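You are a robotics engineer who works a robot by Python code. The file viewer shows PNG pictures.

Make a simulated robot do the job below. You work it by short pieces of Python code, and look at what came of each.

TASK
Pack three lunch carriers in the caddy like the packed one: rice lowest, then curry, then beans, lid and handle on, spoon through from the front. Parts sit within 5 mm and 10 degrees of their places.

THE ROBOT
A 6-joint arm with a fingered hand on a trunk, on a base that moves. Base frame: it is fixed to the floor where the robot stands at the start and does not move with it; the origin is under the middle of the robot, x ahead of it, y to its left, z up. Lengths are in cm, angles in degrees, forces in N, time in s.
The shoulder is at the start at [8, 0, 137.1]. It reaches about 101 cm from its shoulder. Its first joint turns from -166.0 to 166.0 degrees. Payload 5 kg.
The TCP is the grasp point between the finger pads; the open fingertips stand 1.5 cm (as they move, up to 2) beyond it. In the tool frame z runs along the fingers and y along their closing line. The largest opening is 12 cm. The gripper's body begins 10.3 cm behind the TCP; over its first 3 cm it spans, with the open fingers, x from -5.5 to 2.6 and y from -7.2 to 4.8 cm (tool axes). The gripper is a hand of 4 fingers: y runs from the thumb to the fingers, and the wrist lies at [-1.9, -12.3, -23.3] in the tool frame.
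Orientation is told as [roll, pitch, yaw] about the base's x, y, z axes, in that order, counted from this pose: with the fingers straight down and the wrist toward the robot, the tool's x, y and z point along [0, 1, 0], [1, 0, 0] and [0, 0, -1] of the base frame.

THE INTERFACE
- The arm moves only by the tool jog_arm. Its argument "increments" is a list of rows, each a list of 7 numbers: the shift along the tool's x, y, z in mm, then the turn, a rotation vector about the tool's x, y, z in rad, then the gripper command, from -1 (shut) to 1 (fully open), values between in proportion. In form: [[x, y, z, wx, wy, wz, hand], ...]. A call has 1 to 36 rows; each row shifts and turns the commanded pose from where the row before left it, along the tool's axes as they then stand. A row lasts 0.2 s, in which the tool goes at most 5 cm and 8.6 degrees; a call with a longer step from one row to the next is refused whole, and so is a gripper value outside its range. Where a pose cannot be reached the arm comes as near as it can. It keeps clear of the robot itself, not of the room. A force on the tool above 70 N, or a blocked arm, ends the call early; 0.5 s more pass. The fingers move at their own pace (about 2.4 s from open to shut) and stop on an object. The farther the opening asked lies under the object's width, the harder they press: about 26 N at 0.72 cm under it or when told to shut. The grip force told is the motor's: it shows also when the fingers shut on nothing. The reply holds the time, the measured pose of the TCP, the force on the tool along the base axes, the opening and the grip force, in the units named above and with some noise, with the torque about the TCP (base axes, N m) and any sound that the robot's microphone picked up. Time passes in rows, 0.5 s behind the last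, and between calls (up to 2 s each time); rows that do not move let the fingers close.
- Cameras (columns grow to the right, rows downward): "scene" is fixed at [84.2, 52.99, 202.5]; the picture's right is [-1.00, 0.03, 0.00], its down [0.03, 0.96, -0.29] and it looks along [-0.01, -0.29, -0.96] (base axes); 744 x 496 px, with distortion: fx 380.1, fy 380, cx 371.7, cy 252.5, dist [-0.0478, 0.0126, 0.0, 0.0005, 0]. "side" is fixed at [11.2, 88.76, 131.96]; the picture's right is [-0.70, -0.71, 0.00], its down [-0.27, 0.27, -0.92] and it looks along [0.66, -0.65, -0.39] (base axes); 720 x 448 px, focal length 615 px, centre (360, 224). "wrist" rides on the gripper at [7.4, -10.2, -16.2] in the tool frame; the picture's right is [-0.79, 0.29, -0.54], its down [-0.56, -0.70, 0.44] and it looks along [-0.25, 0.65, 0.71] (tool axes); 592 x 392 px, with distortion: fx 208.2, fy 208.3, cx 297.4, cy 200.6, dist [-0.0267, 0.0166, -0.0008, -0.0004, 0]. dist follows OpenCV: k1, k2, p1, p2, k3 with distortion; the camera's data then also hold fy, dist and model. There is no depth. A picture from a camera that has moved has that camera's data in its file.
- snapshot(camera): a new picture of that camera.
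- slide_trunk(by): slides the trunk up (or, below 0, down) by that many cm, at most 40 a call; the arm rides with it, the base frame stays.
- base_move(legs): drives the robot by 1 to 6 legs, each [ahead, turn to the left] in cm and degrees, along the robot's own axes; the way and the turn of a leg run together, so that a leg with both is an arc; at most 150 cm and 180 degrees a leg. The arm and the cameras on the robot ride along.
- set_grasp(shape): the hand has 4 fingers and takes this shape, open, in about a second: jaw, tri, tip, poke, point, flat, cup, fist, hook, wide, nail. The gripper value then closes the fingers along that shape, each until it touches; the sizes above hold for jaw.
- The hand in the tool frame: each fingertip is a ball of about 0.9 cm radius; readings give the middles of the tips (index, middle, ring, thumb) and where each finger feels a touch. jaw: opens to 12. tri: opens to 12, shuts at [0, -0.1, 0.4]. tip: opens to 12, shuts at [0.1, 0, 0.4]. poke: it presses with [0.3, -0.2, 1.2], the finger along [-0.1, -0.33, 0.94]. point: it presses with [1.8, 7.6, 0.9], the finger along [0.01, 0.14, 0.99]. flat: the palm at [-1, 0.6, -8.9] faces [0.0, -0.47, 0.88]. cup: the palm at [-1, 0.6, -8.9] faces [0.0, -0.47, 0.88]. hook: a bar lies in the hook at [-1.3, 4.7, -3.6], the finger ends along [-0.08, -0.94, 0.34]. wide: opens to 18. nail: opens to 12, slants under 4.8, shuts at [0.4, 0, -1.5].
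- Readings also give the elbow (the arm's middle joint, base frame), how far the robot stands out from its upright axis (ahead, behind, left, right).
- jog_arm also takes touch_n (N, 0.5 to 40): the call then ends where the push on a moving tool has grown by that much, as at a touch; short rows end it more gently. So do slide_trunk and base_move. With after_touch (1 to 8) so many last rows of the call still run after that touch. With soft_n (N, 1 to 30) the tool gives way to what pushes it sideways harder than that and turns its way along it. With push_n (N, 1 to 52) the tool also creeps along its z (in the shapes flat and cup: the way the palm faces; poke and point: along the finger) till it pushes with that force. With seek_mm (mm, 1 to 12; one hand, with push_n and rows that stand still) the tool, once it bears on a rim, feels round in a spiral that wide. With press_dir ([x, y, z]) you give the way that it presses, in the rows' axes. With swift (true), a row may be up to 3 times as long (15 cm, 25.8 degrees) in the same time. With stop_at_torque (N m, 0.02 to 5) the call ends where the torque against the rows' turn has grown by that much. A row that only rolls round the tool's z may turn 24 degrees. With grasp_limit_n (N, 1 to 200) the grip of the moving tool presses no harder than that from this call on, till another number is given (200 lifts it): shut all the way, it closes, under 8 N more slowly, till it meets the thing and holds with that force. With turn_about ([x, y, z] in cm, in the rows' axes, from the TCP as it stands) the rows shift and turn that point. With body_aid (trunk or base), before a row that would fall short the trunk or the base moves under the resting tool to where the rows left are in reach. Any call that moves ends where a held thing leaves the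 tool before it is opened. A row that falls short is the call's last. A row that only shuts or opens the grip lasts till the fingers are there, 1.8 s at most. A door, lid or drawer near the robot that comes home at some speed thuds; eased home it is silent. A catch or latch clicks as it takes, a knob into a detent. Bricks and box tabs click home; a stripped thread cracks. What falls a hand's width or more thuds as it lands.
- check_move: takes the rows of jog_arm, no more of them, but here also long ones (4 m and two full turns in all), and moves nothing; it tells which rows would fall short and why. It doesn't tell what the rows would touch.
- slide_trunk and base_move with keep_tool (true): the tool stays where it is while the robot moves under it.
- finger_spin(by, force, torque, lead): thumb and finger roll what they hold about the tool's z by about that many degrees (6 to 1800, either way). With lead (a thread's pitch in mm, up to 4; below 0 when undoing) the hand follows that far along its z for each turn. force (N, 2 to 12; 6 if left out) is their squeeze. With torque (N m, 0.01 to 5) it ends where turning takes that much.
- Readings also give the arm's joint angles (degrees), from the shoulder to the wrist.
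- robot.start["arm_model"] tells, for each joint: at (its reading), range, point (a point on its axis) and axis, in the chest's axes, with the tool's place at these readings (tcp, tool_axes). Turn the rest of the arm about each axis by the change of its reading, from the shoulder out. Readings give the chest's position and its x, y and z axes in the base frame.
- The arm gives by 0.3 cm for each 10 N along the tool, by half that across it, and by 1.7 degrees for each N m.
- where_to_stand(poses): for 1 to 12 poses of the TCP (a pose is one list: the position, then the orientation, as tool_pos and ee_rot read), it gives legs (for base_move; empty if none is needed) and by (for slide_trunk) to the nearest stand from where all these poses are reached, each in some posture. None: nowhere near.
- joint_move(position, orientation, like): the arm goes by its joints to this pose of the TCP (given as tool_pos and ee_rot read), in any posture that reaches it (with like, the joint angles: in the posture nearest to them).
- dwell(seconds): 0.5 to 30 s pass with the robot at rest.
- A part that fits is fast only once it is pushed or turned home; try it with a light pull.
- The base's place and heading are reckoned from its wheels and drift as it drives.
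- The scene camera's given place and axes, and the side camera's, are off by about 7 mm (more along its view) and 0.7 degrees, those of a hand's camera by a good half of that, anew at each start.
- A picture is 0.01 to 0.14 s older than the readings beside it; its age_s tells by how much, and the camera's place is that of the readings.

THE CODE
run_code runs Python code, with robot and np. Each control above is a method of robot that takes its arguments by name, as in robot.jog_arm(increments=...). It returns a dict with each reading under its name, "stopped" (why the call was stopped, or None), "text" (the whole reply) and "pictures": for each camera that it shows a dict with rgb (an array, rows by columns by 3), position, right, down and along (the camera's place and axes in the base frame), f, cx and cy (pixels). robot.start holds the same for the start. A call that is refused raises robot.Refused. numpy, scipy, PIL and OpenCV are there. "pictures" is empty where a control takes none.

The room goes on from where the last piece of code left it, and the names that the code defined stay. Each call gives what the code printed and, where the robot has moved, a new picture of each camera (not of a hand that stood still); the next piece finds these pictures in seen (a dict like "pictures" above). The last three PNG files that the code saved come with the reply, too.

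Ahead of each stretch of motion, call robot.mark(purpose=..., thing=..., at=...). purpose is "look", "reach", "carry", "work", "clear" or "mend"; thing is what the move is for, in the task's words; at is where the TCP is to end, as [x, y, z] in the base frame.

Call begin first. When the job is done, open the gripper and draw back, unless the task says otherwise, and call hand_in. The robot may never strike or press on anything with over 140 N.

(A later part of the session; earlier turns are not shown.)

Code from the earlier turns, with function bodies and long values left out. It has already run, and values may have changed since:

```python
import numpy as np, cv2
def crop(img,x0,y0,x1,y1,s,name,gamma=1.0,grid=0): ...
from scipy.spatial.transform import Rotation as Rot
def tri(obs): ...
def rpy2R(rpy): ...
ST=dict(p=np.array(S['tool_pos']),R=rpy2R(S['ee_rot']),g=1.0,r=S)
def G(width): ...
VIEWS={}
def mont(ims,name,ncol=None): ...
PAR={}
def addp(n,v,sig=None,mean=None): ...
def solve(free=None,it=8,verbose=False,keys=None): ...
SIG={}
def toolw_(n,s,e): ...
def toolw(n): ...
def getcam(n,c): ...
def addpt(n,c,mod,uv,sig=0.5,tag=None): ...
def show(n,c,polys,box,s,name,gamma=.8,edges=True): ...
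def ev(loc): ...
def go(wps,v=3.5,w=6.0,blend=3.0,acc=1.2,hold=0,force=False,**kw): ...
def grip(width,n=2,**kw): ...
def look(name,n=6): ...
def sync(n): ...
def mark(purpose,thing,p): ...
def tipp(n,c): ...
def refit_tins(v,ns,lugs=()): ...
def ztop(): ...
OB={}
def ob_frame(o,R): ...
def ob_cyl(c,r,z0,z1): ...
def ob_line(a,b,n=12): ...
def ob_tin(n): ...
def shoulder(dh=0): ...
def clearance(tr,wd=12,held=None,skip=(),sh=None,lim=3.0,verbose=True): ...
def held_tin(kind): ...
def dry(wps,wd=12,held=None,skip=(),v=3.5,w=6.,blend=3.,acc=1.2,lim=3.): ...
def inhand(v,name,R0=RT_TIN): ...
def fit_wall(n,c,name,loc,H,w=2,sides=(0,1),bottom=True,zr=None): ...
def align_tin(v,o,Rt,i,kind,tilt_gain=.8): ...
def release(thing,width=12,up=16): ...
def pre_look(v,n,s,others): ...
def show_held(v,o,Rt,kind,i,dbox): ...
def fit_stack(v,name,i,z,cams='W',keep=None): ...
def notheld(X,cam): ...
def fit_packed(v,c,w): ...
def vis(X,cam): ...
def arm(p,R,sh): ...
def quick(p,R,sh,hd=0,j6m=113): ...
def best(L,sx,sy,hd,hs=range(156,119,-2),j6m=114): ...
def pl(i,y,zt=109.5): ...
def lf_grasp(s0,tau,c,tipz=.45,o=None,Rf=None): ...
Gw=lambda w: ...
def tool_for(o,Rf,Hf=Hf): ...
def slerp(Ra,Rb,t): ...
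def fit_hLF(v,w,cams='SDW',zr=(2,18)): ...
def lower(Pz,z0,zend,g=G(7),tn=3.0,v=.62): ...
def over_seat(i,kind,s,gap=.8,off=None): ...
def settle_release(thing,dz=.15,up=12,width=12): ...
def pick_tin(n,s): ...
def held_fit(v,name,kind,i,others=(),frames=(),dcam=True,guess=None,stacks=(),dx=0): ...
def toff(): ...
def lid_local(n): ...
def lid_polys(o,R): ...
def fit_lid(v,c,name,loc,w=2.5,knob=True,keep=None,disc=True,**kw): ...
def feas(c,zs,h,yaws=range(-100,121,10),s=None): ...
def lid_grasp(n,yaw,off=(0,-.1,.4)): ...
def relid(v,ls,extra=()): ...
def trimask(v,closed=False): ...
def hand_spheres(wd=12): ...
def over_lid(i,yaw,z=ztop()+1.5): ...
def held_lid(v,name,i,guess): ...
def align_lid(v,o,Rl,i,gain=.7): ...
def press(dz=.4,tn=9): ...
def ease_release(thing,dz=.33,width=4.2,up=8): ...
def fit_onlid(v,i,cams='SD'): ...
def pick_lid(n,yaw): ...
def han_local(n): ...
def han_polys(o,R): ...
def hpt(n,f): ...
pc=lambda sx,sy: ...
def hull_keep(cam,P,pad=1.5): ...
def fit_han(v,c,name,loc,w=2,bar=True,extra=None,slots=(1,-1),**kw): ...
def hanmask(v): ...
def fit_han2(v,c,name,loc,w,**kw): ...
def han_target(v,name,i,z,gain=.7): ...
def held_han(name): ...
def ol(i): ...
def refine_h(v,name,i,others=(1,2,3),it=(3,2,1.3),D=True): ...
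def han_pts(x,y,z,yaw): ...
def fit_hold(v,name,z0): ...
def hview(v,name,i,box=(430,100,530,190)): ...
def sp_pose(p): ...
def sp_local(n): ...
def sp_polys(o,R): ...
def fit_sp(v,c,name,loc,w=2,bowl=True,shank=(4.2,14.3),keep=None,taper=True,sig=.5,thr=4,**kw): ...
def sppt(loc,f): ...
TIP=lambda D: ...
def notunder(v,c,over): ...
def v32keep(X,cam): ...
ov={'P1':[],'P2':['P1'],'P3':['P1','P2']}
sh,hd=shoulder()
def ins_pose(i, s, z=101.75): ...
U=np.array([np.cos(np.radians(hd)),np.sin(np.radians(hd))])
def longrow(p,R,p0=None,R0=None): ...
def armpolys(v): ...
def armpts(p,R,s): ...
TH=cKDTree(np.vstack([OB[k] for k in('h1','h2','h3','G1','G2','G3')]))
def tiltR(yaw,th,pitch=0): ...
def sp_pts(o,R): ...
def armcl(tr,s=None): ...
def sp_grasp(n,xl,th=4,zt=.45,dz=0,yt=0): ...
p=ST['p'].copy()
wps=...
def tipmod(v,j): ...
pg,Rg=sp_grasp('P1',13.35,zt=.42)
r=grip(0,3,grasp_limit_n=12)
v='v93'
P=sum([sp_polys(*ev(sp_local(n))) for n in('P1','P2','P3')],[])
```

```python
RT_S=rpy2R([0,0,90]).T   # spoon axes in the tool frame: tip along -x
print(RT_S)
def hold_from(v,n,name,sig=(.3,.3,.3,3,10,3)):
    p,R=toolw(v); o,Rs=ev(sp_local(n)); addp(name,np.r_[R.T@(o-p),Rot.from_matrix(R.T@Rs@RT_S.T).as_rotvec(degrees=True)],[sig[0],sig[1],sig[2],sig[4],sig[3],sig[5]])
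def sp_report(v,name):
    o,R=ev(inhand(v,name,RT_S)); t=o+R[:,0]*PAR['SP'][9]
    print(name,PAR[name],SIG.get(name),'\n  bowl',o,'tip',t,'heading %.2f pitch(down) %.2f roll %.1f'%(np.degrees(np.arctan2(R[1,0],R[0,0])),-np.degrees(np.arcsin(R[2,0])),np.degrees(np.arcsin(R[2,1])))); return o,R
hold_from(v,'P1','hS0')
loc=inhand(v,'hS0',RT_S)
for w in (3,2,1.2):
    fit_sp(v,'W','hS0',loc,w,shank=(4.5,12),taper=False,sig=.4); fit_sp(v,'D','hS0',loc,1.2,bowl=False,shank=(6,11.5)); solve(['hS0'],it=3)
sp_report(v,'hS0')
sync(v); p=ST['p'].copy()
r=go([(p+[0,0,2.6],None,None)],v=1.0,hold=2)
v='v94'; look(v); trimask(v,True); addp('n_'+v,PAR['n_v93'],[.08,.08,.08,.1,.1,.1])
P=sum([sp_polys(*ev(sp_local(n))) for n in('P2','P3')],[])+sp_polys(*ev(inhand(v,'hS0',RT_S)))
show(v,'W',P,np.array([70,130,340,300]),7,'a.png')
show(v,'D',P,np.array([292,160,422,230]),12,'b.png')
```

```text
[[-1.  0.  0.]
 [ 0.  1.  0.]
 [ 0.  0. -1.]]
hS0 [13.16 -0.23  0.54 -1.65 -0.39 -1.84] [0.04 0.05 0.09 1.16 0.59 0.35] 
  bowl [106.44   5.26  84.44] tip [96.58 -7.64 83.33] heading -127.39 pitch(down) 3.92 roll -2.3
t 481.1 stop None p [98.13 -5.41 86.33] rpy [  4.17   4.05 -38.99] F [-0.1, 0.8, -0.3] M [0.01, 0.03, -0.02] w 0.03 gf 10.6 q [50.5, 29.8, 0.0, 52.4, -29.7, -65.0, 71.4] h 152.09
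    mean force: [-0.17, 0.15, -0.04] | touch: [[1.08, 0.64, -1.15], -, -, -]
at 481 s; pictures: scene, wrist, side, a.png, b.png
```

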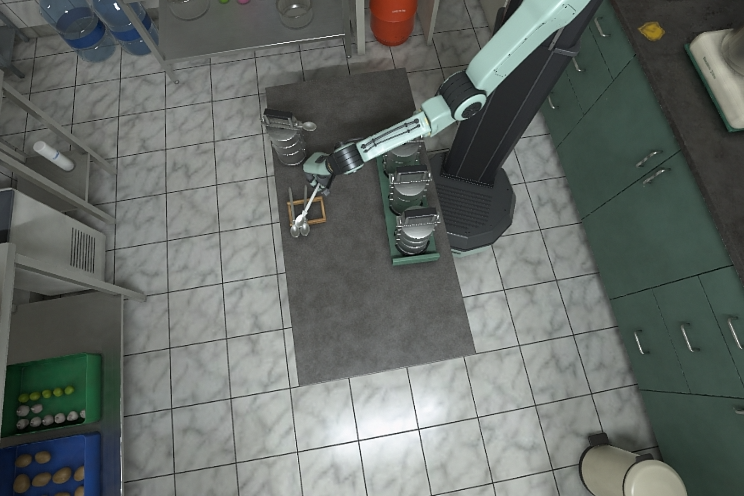

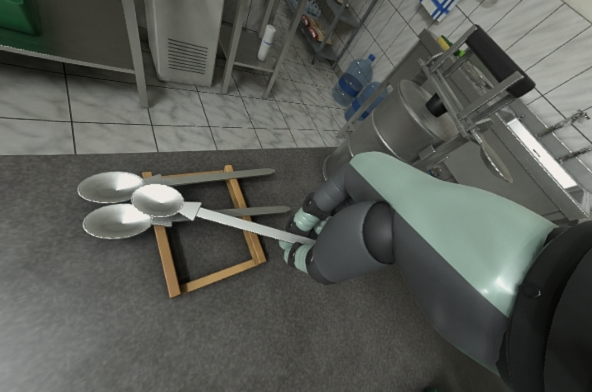

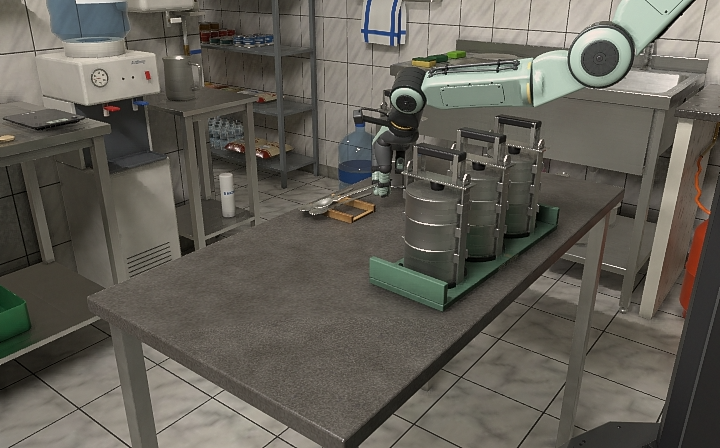

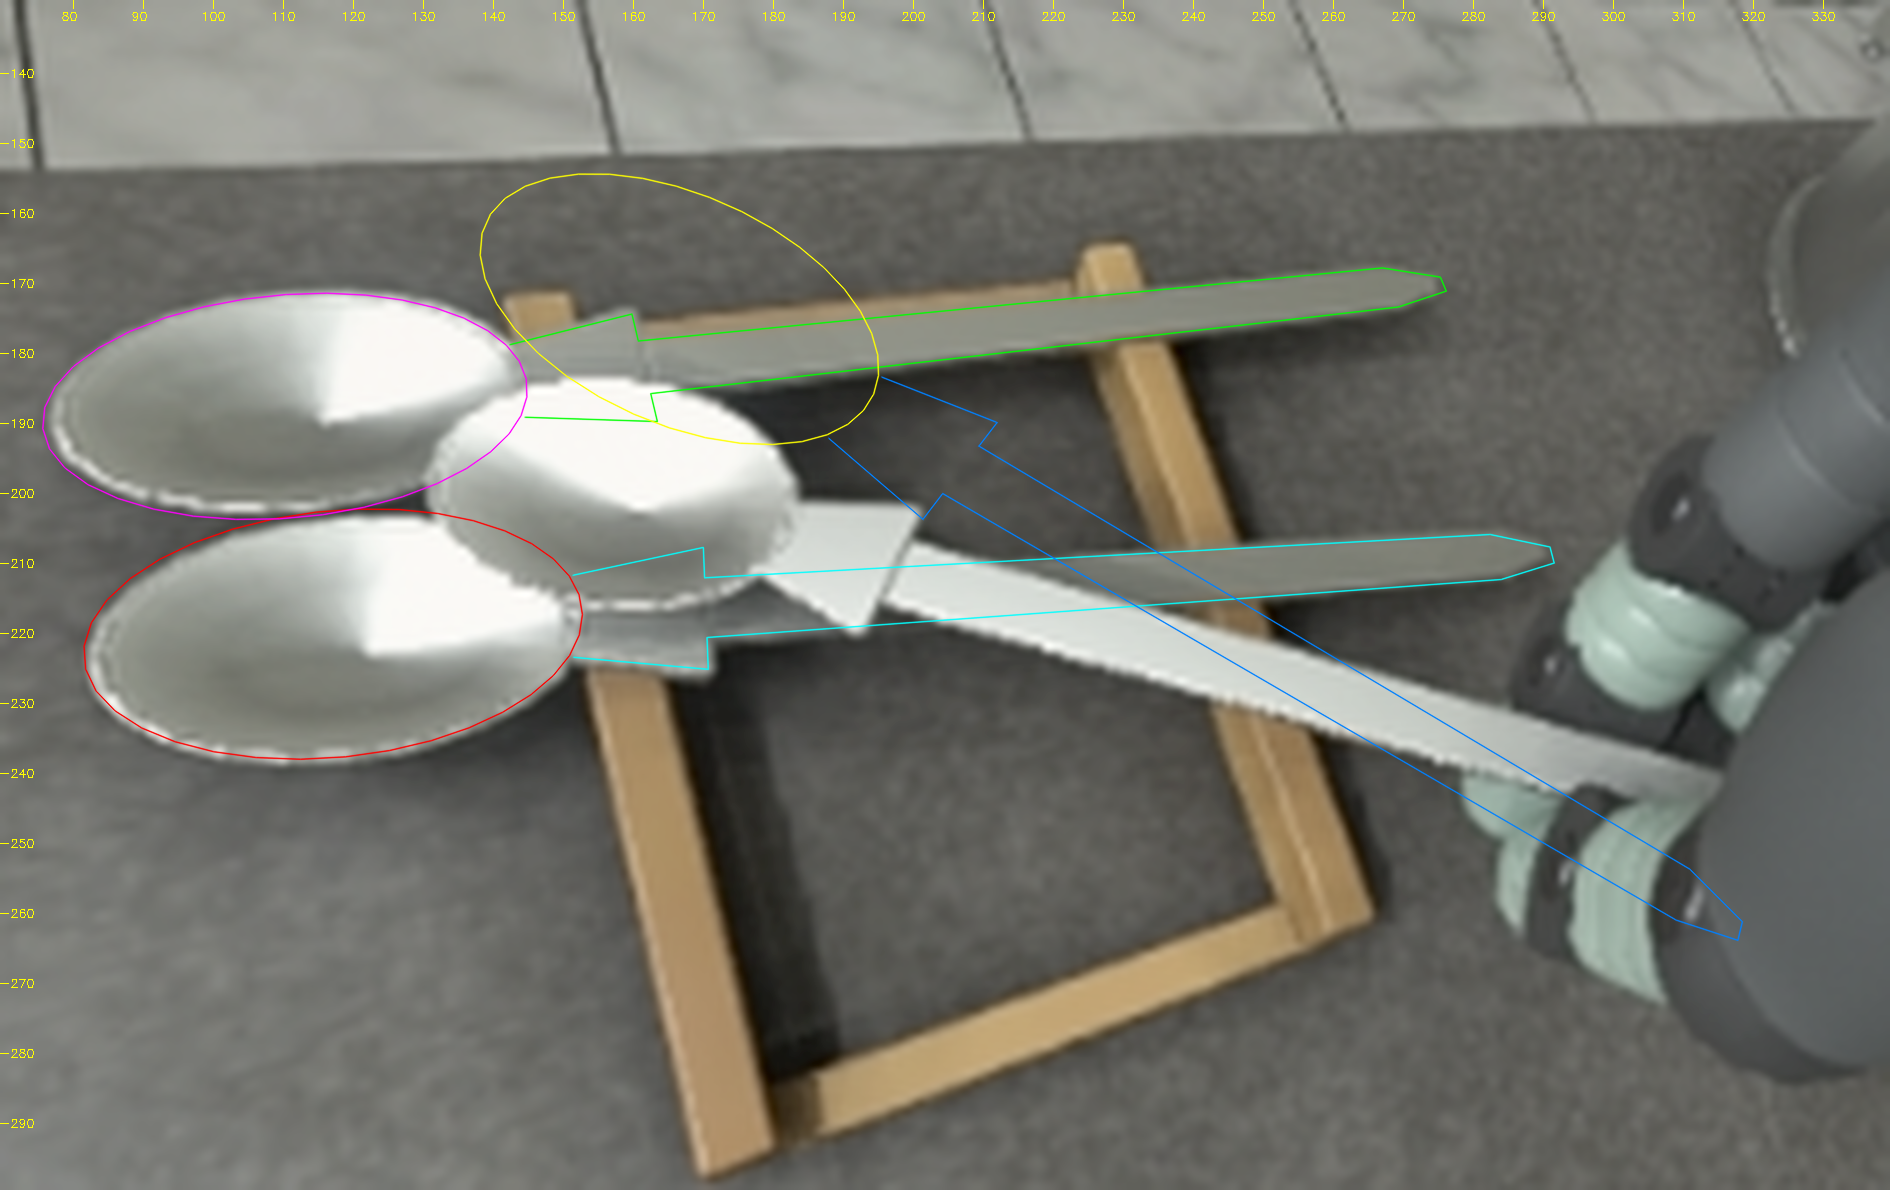

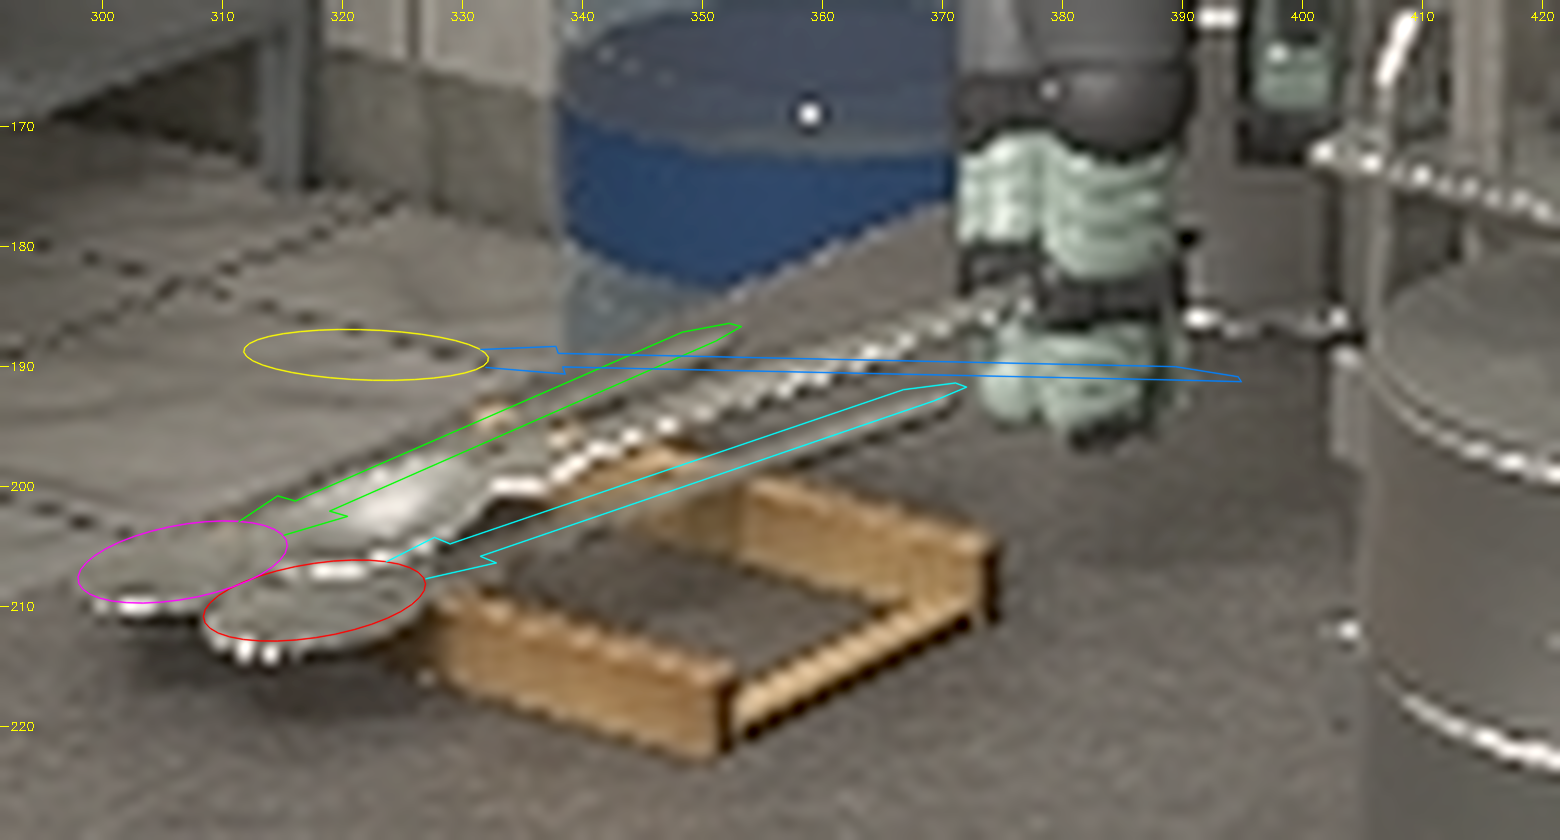

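```python
print(ST['r']['text'])
a=show('v77','D',tipp('v77','D'),np.array([470,85,560,165]),10,None,edges=False)
b=crop(VIEWS['v94']['S'].img,280,170,345,245,11,None,.8,10)
mont([a,b],'a.png')
crop(VIEWS['v94']['W'].img,260,180,350,290,9,'b.png',.7,10)
```

```text
time: 481.1
tool_pos: [97.91, -7.11, 86.42]
ee_rot: [4.2, 4.1, -40.6]
ft_force: [-0.1, 0.8, -0.3]
mean force: [-0.17, 0.15, -0.04]
moment: [0.01, 0.03, -0.02]
gripper_width: 0.03
gripper_force: 10.6
shape: tri
fingertips: [[1.14, 0.57, 0.39], [-1.12, 0.47, 0.41], [-3.32, -0.72, -6.93], [-0.01, -0.53, 0.28]]
touch: [[1.08, 0.64, -1.15], -, -, -]
joint angles: [50.5, 29.8, 0.0, 52.4, -29.7, -65.0, 71.4]
elbow: [56.17, -14.76, 118.75]
joints allow a turn about the tool's z of: [20.0, -100.0]
trunk travel left (down, up): [-80.1, 3.9]
robot x, y, heading: [31.78, -30.31, 71.1]
stands out: [55.0, 29.6, 33.8, 60.6]
chest position: [31.69, -30.5, 152.09]
chest axes: [[0.323, 0.9464, -0.0001], [-0.9464, 0.323, 0.0002], [0.0002, 0.0, 1.0]]
at 481 s; pictures: a.png, b.png
```

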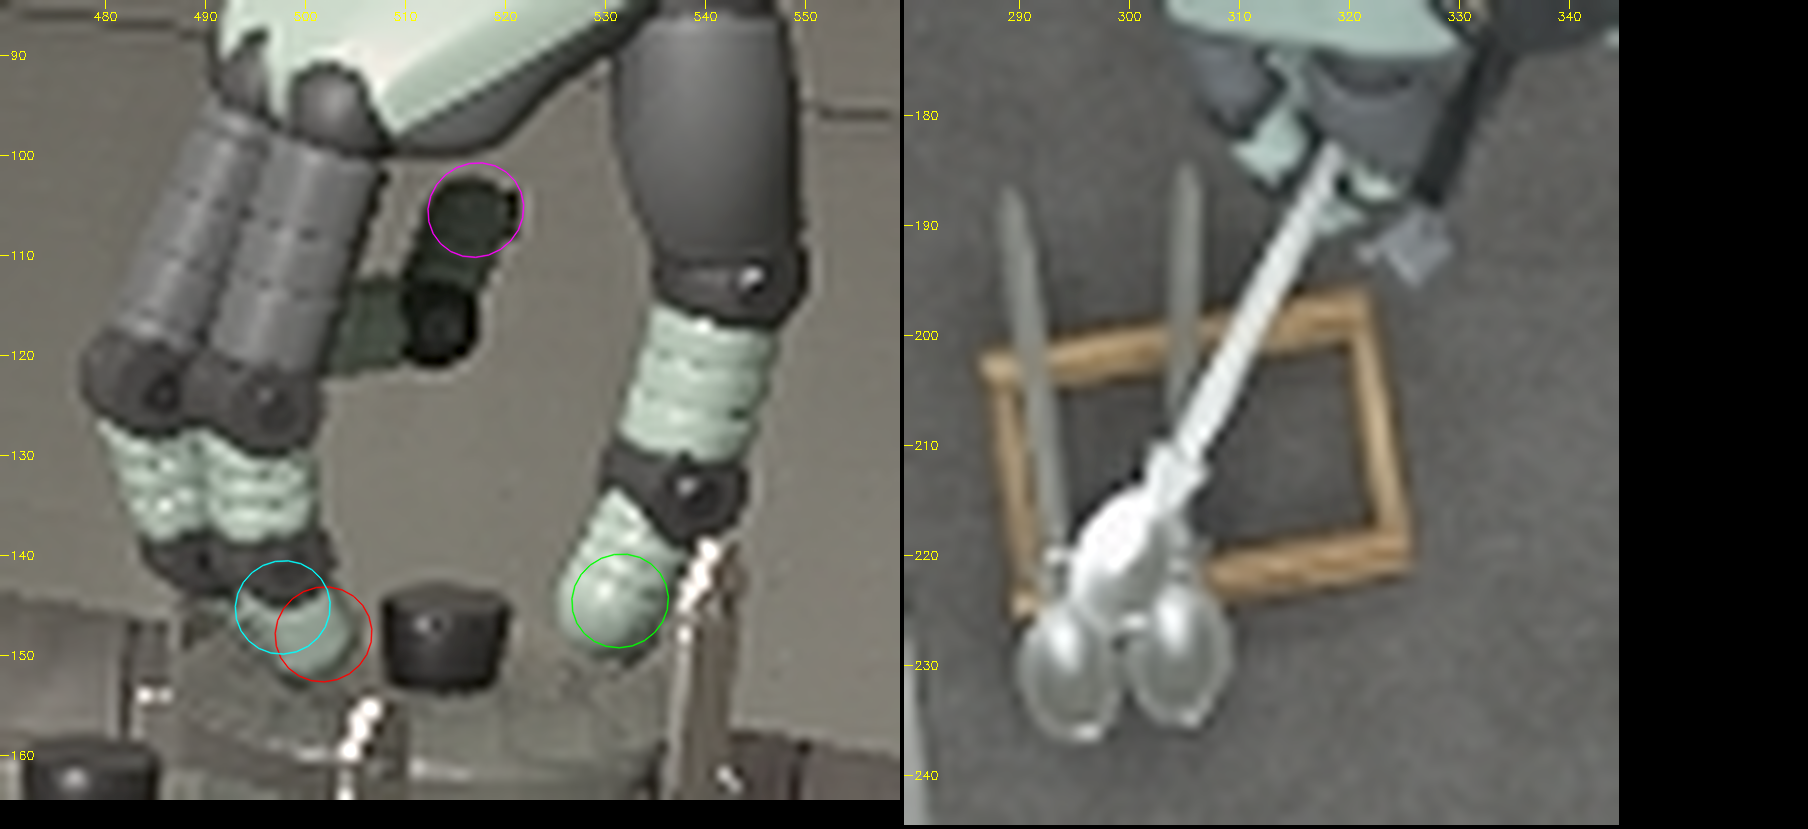

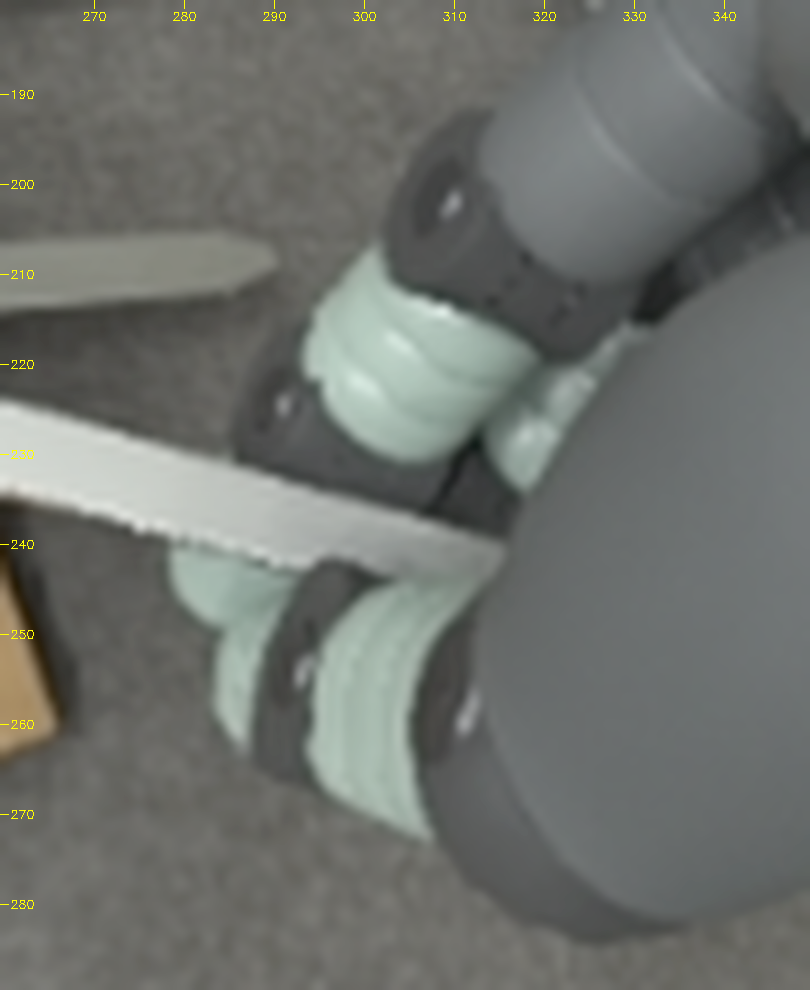

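```python
v='v94'; cW=getcam(v,'W'); cS=getcam(v,'S'); cD=getcam(v,'D')
B,e=tri([(cW,np.array([157.5,200])),(cS,np.array([299.2,219.8])),(cD,np.array([323,202]))]); print(B,e)
p,R=toolw(v); T=p+R@[1.08,.2,-1.25]; d=T-B
addp('P1b',[*(B-[0,0,.1]),0,-np.degrees(np.arcsin(d[2]/np.linalg.norm(d))),np.degrees(np.arctan2(d[1],d[0]))],[1,1,1,15,5,10])
loc=sp_local('P1b')
addpt(v,'W',sppt(loc,lambda D:[D[3],D[4],D[7]]),(201.3,202.3),.6,tag='P1sa'); addpt(v,'W',sppt(loc,lambda D:[D[3],-D[4],0]),(192.5,220),.6,tag='P1sb')
solve(['P1b'],it=4)
for w in (3,2,1.2):
    fit_sp(v,'W','P1b',loc,w,shank=(4.2,11),taper=False,sig=.4); fit_sp(v,'S','P1b',loc,1.2,bowl=False,shank=(4.5,13)); solve(['P1b'],it=3)
print(PAR['P1b'],SIG['P1b'])
for n in('P2','P3'):
    addp(n+'b',PAR[n],[.2,.2,.1,4,1,1])
    for w in (2.5,1.5,1.):
        for c in 'WS': fit_sp(v,c,n+'b',sp_local(n+'b'),w if c=='W' else 1.2,keep=notunder(v,c,['P1b']),sig=.4 if c=='W' else .7)
        solve([n+'b'],it=3)
    print(PAR[n+'b'],PAR[n])
P=sum([sp_polys(*ev(sp_local(n))) for n in('P1b','P2b','P3b')],[])
show(v,'W',P,np.array([70,150,340,300]),7,'a.png')
mont([show(v,'D',P,np.array([292,170,402,230]),10,None),show(v,'S',P,np.array([280,170,345,245]),9,None)],'b.png')
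c92=getcam('v92','W'); c91=getcam('v91','S'); cD=getcam('v91','D')
print('side bar',tri([(c92,np.array([186,291.5])),(cD,np.array([354.5,218.5]))]),tri([(c92,np.array([256,264])),(cD,np.array([371.5,210]))]))
for z in (82.3,82.6): print([c92.onz(np.array(u),z).round(2) for u in [(186,291.5),(256,264),(186,282.5),(253,258)]])
print('rails',[c92.onz(np.array(u),83.65).round(2) for u in [(173,296),(182.7,291),(156,225),(167,225),(260.5,261.5),(267,259),(225.5,164.5),(233,164.5)]])
```

```text
[105.26   6.07  84.58] [array([ 0.1, -0.1]), array([0.4, 0.6]), array([-0.1, -0.1])]
[ 105.17    6.04   84.72    6.47  -17.51 -121.38] [0.06 0.01 0.13 1.4  0.74 0.36]
[103.88   8.72  83.81  -0.89  -1.05 -90.68] [103.95   8.74  83.79   0.63  -0.44 -91.07]
[107.04   9.22  83.86  -1.77  -0.42 -82.35] [106.98   9.25  83.83   0.32  -0.27 -82.12]
side bar (array([97.05,  4.58, 82.63]), [array([0.1, 0.1]), array([-0.4, -0. ])]) (array([98.14, -2.12, 82.43]), [array([-0.4, -0.2]), array([ 0.8, -0.1])])
[array([97.09,  4.58, 82.3 ]), array([98.13, -2.2 , 82.3 ]), array([97.85,  4.52, 82.3 ]), array([98.82, -2.  , 82.3 ])]
[array([97.07,  4.59, 82.6 ]), array([98.09, -2.09, 82.6 ]), array([97.82,  4.53, 82.6 ]), array([98.77, -1.9 , 82.6 ])]
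rails [array([96.88,  5.58, 83.65]), array([97.08,  4.87, 83.65]), array([103.12,   6.53,  83.65]), array([103.03,   5.7 ,  83.65]), array([98.1 , -2.25, 83.65]), array([98.21, -2.99, 83.65]), array([109.87,  -0.49,  83.65]), array([109.91,  -1.37,  83.65])]
at 481 s; pictures: a.png
```

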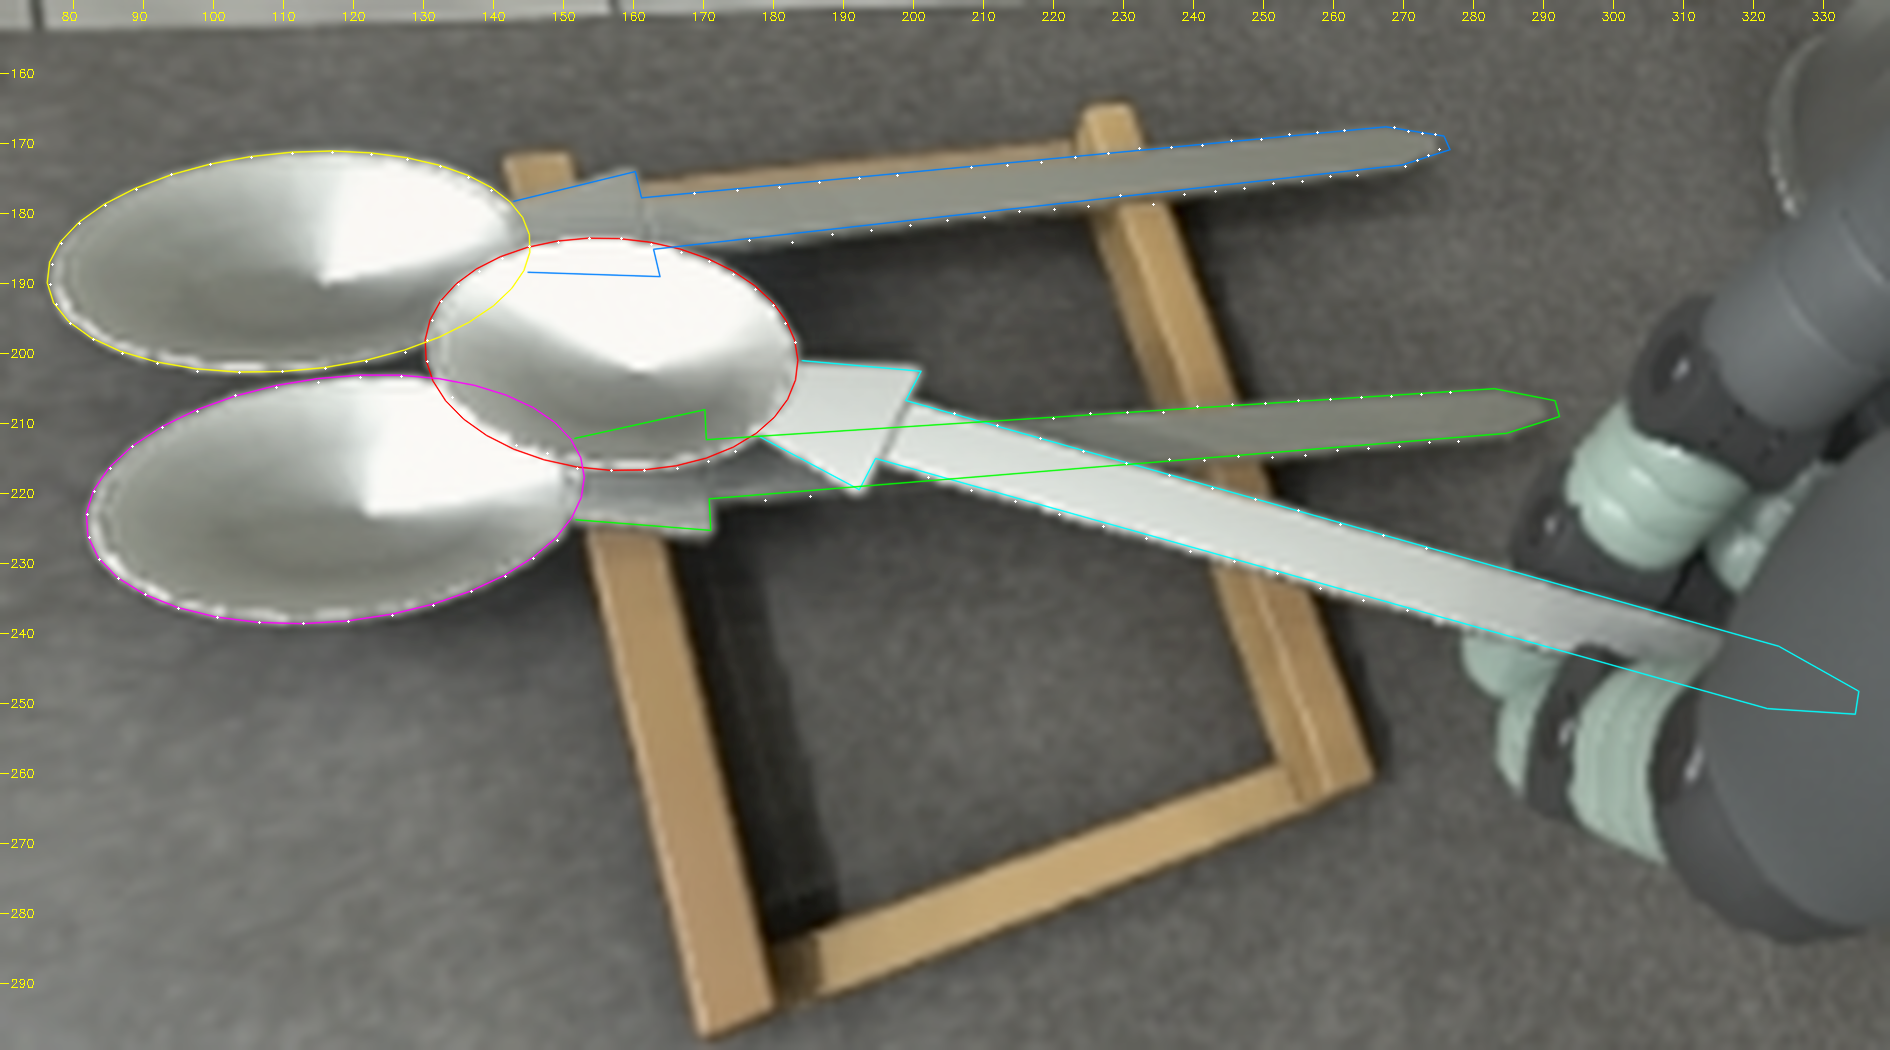

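```python
OB['rack']=np.array([[x,5.22+.125*(x-97)+d,z] for x in np.linspace(97,108.8,40) for d in(-.42,0,.42) for z in(83.65,83.2,82.7)]+[[x,-2.62+.142*(x-98.15)+d,z] for x in np.linspace(98.15,109.9,40) for d in(-.42,0,.42) for z in(83.65,83.2,82.7)]
  +[[97.45+(4.55-y)*.152+d,y,82.55] for y in np.linspace(-2,4.6,25) for d in(-.38,0,.38)])
for n in('P2','P3'): OB[n]=sp_pts(*ev(sp_local(n+'b')))
OB.pop('P1',None)
sync('v94'); p0,R0=ST['p'].copy(),ST['R'].copy(); Bw=PAR['P1b'][:3].copy()
c0=p0+R0@[1.1,0,-1.2]; Lc=np.linalg.norm(c0-Bw); a0=np.degrees(np.arctan2(*(c0-Bw)[[1,0]])); print(c0,Lc,a0)
def pocket(a,z,yaw,th,pitch,L):
    rh=np.sqrt(L**2-(z-Bw[2])**2); c=np.r_[Bw[:2]+rh*np.array([np.cos(np.radians(a)),np.sin(np.radians(a))]),z]; R=tiltR(yaw,th,pitch); return c-R@[1.1,0,-1.2],R
wps=[(*pocket(-128,87.4,-43,3,3,Lc),None),(*pocket(-135,87.0,-47,1,2,Lc+.1),None),(*pocket(-141,86.2,-51,-1,1,Lc+.2),None),(*pocket(-142,84.95,-52,-2,0,Lc+.3),None)]
tr=dry(wps,0.3,v=1.,w=3,blend=.8,acc=.5,lim=1.5); armcl(tr); clearance(tr[-1:],2.4,lim=1.5)
for a,R in tr: print(a.round(1),end=' ')
addp('tmp',[105,5.9,84.4,0,8.8,-142]); pg,Rg=sp_grasp('tmp',6.2,th=-2,zt=.42); print(pg); clearance([(pg,Rg)],2.0,lim=1.2); clearance([(pg,Rg)],.8,lim=1.2); armcl([(pg,Rg)])
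```

```text
[99.08 -4.46 87.72] 12.513606056045571 -120.1081668560629
rows 9 j6 max 72 (row 5) reach max 73.6 al min 36 | {('tip', 'rack'): (1.0, 4), ('fore', 'h2'): (1.0, 8), ('tip', 'table'): (0.4, 8), ('fing', 'rack'): (1.3, 8)}
   every row is in reach
   arm over handles 0.7 (row 8) d 70.7..73.6 j6 72
rows 1 j6 max 71 (row 0) reach max 73.6 al min 41 | {('fore', 'h2'): (1.0, 0), ('tip', 'rack'): (0.9, 0), ('fing', 'rack'): (1.3, 0), ('tip', 'table'): (0.3, 0)}
[98.1 -5.1 86.4] [97.6 -4.7 86.3] [96.8 -4.2 86.1] [96.1 -3.7 85.9] [95.4 -3.2 85.6] [94.8 -2.8 85.1] [94.4 -2.6 84.4] [94.3 -2.6 83.9] [94.2 -2.6 83.8] [100.11   2.1   83.87]
rows 1 j6 max 57 (row 0) reach max 76.9 al min 52 | {('tip', 'rack'): (0.3, 0), ('fing', 'rack'): (0.5, 0), ('tip', 'P2'): (0.3, 0), ('fing', 'P2'): (0.8, 0), ('tip', 'table'): (0.5, 0)}
rows 1 j6 max 57 (row 0) reach max 76.9 al min 52 | {('tip', 'rack'): (0.6, 0), ('fing', 'rack'): (0.8, 0), ('tip', 'P2'): (0.7, 0), ('fing', 'P2'): (0.9, 0), ('tip', 'table'): (0.4, 0)}
   arm over handles 3.6 (row 0) d 76.9..76.9 j6 57
at 481 s; pictures: scene, wrist, side
```

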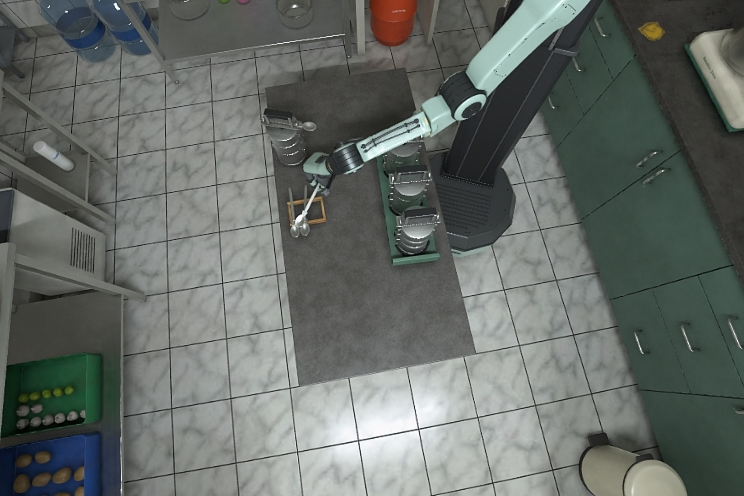

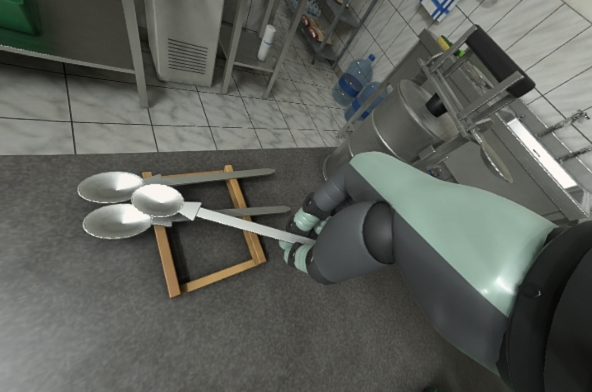

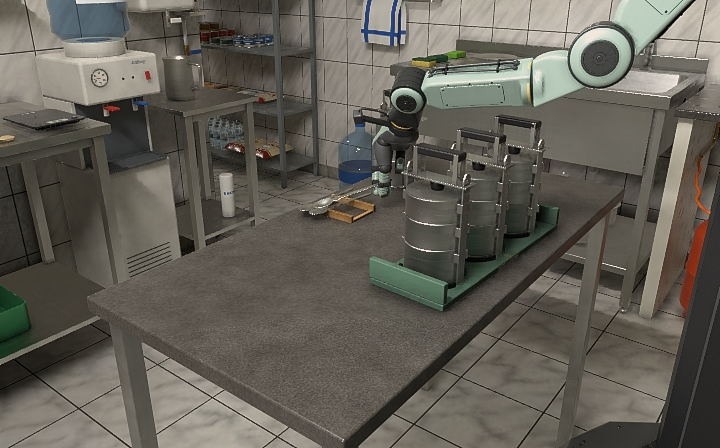

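```python
pk={'com':(pg,Rg),'put':(np.array([98.9,2.1,84.25]),tiltR(4,2)),'b1':(np.array([98.2,8.6,84.3]),tiltR(4,-1)),'push':(np.array([103.2,2.3,84.3]),tiltR(0,4)),'b2':(np.array([101,8.8,84.3]),tiltR(0,-1)),'b3':(np.array([106.95,9.3,84.3]),tiltR(8,-1))}
for back in (4,0,-4,-8,-12,-16,-22,-28,-34):
    s0=sh[:2]-back*U; out=[]
    for n,(p,R) in pk.items():
        res=None
        for h in np.arange(156,115,-.25):
            A,d,j6=(None,arm(p,R,np.r_[s0,h-.2])[4],0)
            if d<74.4:
                A,d,j6=armpts(p,R,np.r_[s0,h-.2]); res=f'{n}: h{h:.1f} cl {TH.query(A)[0].min():.1f}'; break
        out.append(res)
    print(back,out)
for th in (4,8,12):
  for pit in (-8,0,8):
    for yaw in (-52,-45):
      p,R=pocket(-142,84.95,yaw,th,pit,Lc+.3); A,d,j6=armpts(p,R,sh); print(th,pit,yaw,f'd {d:.1f} cl {TH.query(A)[0].min():.1f}',end=' | ')
    print()
```

```text
4 ['com: h142.8 cl 0.2', 'put: h152.2 cl 4.4', 'b1: h149.8 cl 1.8', 'push: h145.0 cl 4.2', 'b2: h145.2 cl 1.6', 'b3: h135.2 cl 0.5']
0 ['com: h147.8 cl 1.0', 'put: h155.5 cl 4.3', 'b1: h153.8 cl 2.3', 'push: h149.2 cl 5.2', 'b2: h149.8 cl 2.4', 'b3: h141.5 cl 2.2']
-4 ['com: h151.8 cl 1.9', 'put: h156.0 cl 3.1', 'b1: h156.0 cl 2.3', 'push: h152.8 cl 5.5', 'b2: h153.8 cl 3.3', 'b3: h146.2 cl 3.7']
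-8 ['com: h155.2 cl 3.0', 'put: h156.0 cl 2.2', 'b1: h156.0 cl 1.6', 'push: h155.8 cl 6.1', 'b2: h156.0 cl 3.4', 'b3: h150.0 cl 4.7']
-12 ['com: h156.0 cl 2.6', 'put: h156.0 cl 1.8', 'b1: h156.0 cl 1.4', 'push: h156.0 cl 4.8', 'b2: h156.0 cl 2.6', 'b3: h153.2 cl 6.0']
-16 ['com: h156.0 cl 2.3', 'put: h156.0 cl 1.5', 'b1: h156.0 cl 1.2', 'push: h156.0 cl 4.0', 'b2: h156.0 cl 2.3', 'b3: h155.8 cl 6.7']
-22 ['com: h156.0 cl 2.0', 'put: h156.0 cl 1.3', 'b1: h156.0 cl 0.8', 'push: h156.0 cl 3.3', 'b2: h156.0 cl 1.8', 'b3: h156.0 cl 4.6']
-28 ['com: h156.0 cl 2.0', 'put: h156.0 cl 1.0', 'b1: h156.0 cl 0.7', 'push: h156.0 cl 2.7', 'b2: h156.0 cl 1.7', 'b3: h156.0 cl 3.6']
-34 ['com: h156.0 cl 0.9', 'put: h156.0 cl 0.6', 'b1: h156.0 cl 1.0', 'push: h156.0 cl 2.4', 'b2: h156.0 cl 1.3', 'b3: h156.0 cl 3.4']
4 -8 -52 d 75.4 cl 5.2 | 4 -8 -45 d 74.4 cl 3.2 | 
4 0 -52 d 73.1 cl 1.6 | 4 0 -45 d 72.1 cl 0.8 | 
4 8 -52 d 71.1 cl 0.3 | 4 8 -45 d 70.3 cl 0.4 | 
8 -8 -52 d 75.3 cl 6.0 | 8 -8 -45 d 74.4 cl 4.0 | 
8 0 -52 d 72.9 cl 2.1 | 8 0 -45 d 72.1 cl 1.8 | 
8 8 -52 d 70.9 cl 0.9 | 8 8 -45 d 70.2 cl 1.2 | 
12 -8 -52 d 75.2 cl 6.8 | 12 -8 -45 d 74.5 cl 5.0 | 
12 0 -52 d 72.8 cl 3.1 | 12 0 -45 d 72.2 cl 2.9 | 
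12 8 -52 d 70.8 cl 1.9 | 12 8 -45 d 70.3 cl 2.5 |
at 481 s; pictures: none, as the robot has not moved
```

```python
wps=[(*pocket(-128,87.4,-42,5,2,Lc),None),(*pocket(-135,87.0,-45,7,0,Lc+.1),None),(*pocket(-141,86.2,-48,8,-3,Lc+.2),None),(*pocket(-142,84.95,-49,9,-4.5,Lc+.3),None)]
tr=dry(wps,0.3,v=1.,w=3,blend=.8,acc=.5,lim=1.5); armcl(tr); clearance(tr[-1:],2.2,lim=1.5); print(tr[-1][0])
for pit in (4,5,6,7):
  for th in (-2,0):
    R=tiltR(-52,th,pit)
    for h in np.arange(152,140,-.1):
        A,d,j6=armpts(pg,R,np.r_[sh[:2],h-.2])
        if d<74.5: print(pit,th,f'h {h:.1f} cl {TH.query(A)[0].min():.1f}'); break
```

```text
rows 9 j6 max 73 (row 5) reach max 73.8 al min 36 | {('tip', 'rack'): (1.0, 3), ('fing', 'rack'): (1.0, 8), ('tip', 'table'): (0.3, 8)}
   every row is in reach
   arm over handles 3.2 (row 4) d 70.8..73.8 j6 73
rows 1 j6 max 71 (row 0) reach max 73.8 al min 44 | {('tip', 'rack'): (1.2, 0), ('fing', 'rack'): (0.8, 0), ('tip', 'table'): (0.2, 0)}
[94.07 -2.49 83.85]
4 -2 h 145.4 cl 1.4
4 0 h 145.7 cl 1.9
5 -2 h 146.0 cl 1.4
5 0 h 146.3 cl 1.9
6 -2 h 146.5 cl 1.4
6 0 h 146.8 cl 1.9
7 -2 h 147.1 cl 1.4
7 0 h 147.4 cl 1.9
at 481 s; pictures: scene, wrist, side
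```

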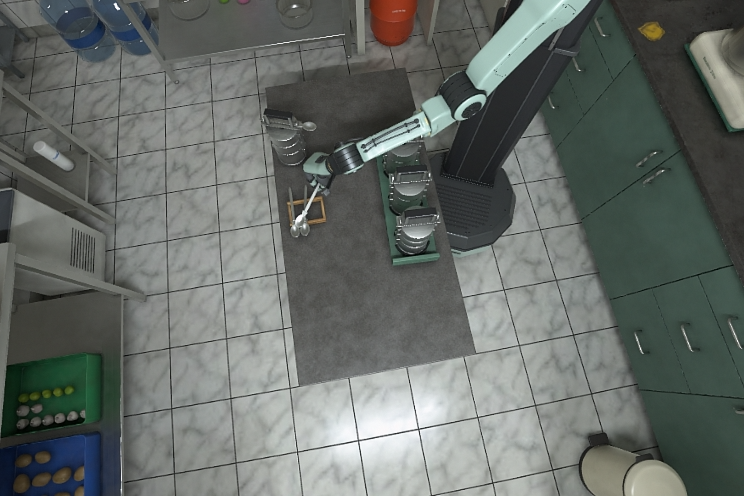

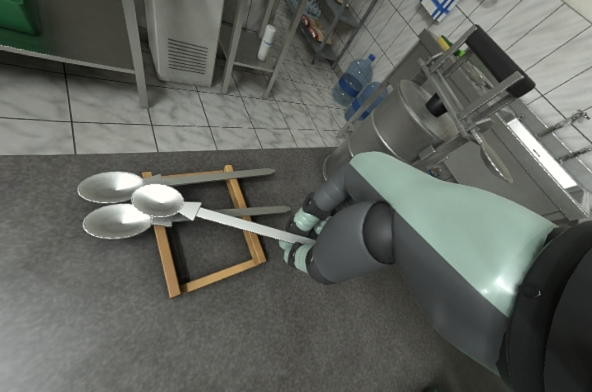

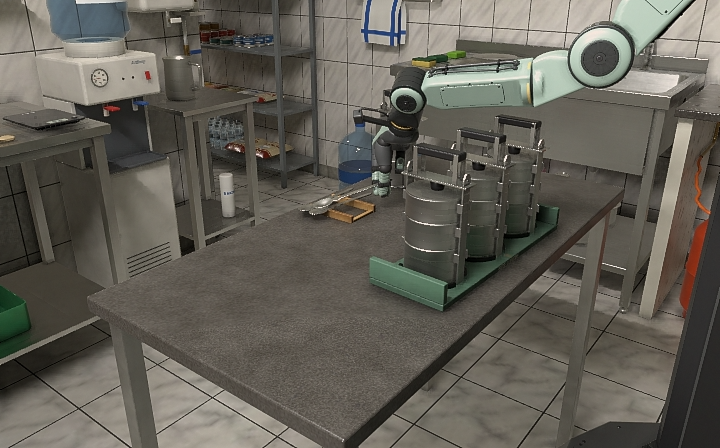

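```python
mark('mend','spoon',wps[-1][0])
r=go(wps,v=1.,w=3,blend=.8,acc=.5,hold=1,touch_n=4)
v='v95'; look(v); trimask(v,True); addp('n_'+v,PAR['n_v93'],[.08,.08,.08,.1,.1,.1])
crop(VIEWS[v]['W'].img,60,120,340,300,6,'a.png',.8,10)
mont([crop(VIEWS[v]['D'].img,292,170,402,230,10,None,.8,10),crop(VIEWS[v]['S'].img,280,170,345,245,9,None,.8,10)],'b.png',1)
```

```text
t 484.2 stop None p [93.75 -2.67 83.94] rpy [ -4.88   8.88 -49.24] F [0.4, -0.4, 0.6] M [-0.02, 0.04, 0.0] w 0.03 gf 12.2 q [46.0, 38.5, 0.0, 34.3, -29.9, -72.2, 83.2] h 152.09
    touch: [[1.07, 0.65, -1.46], -, -, -]
at 484 s; pictures: scene, wrist, side, a.png, b.png
```

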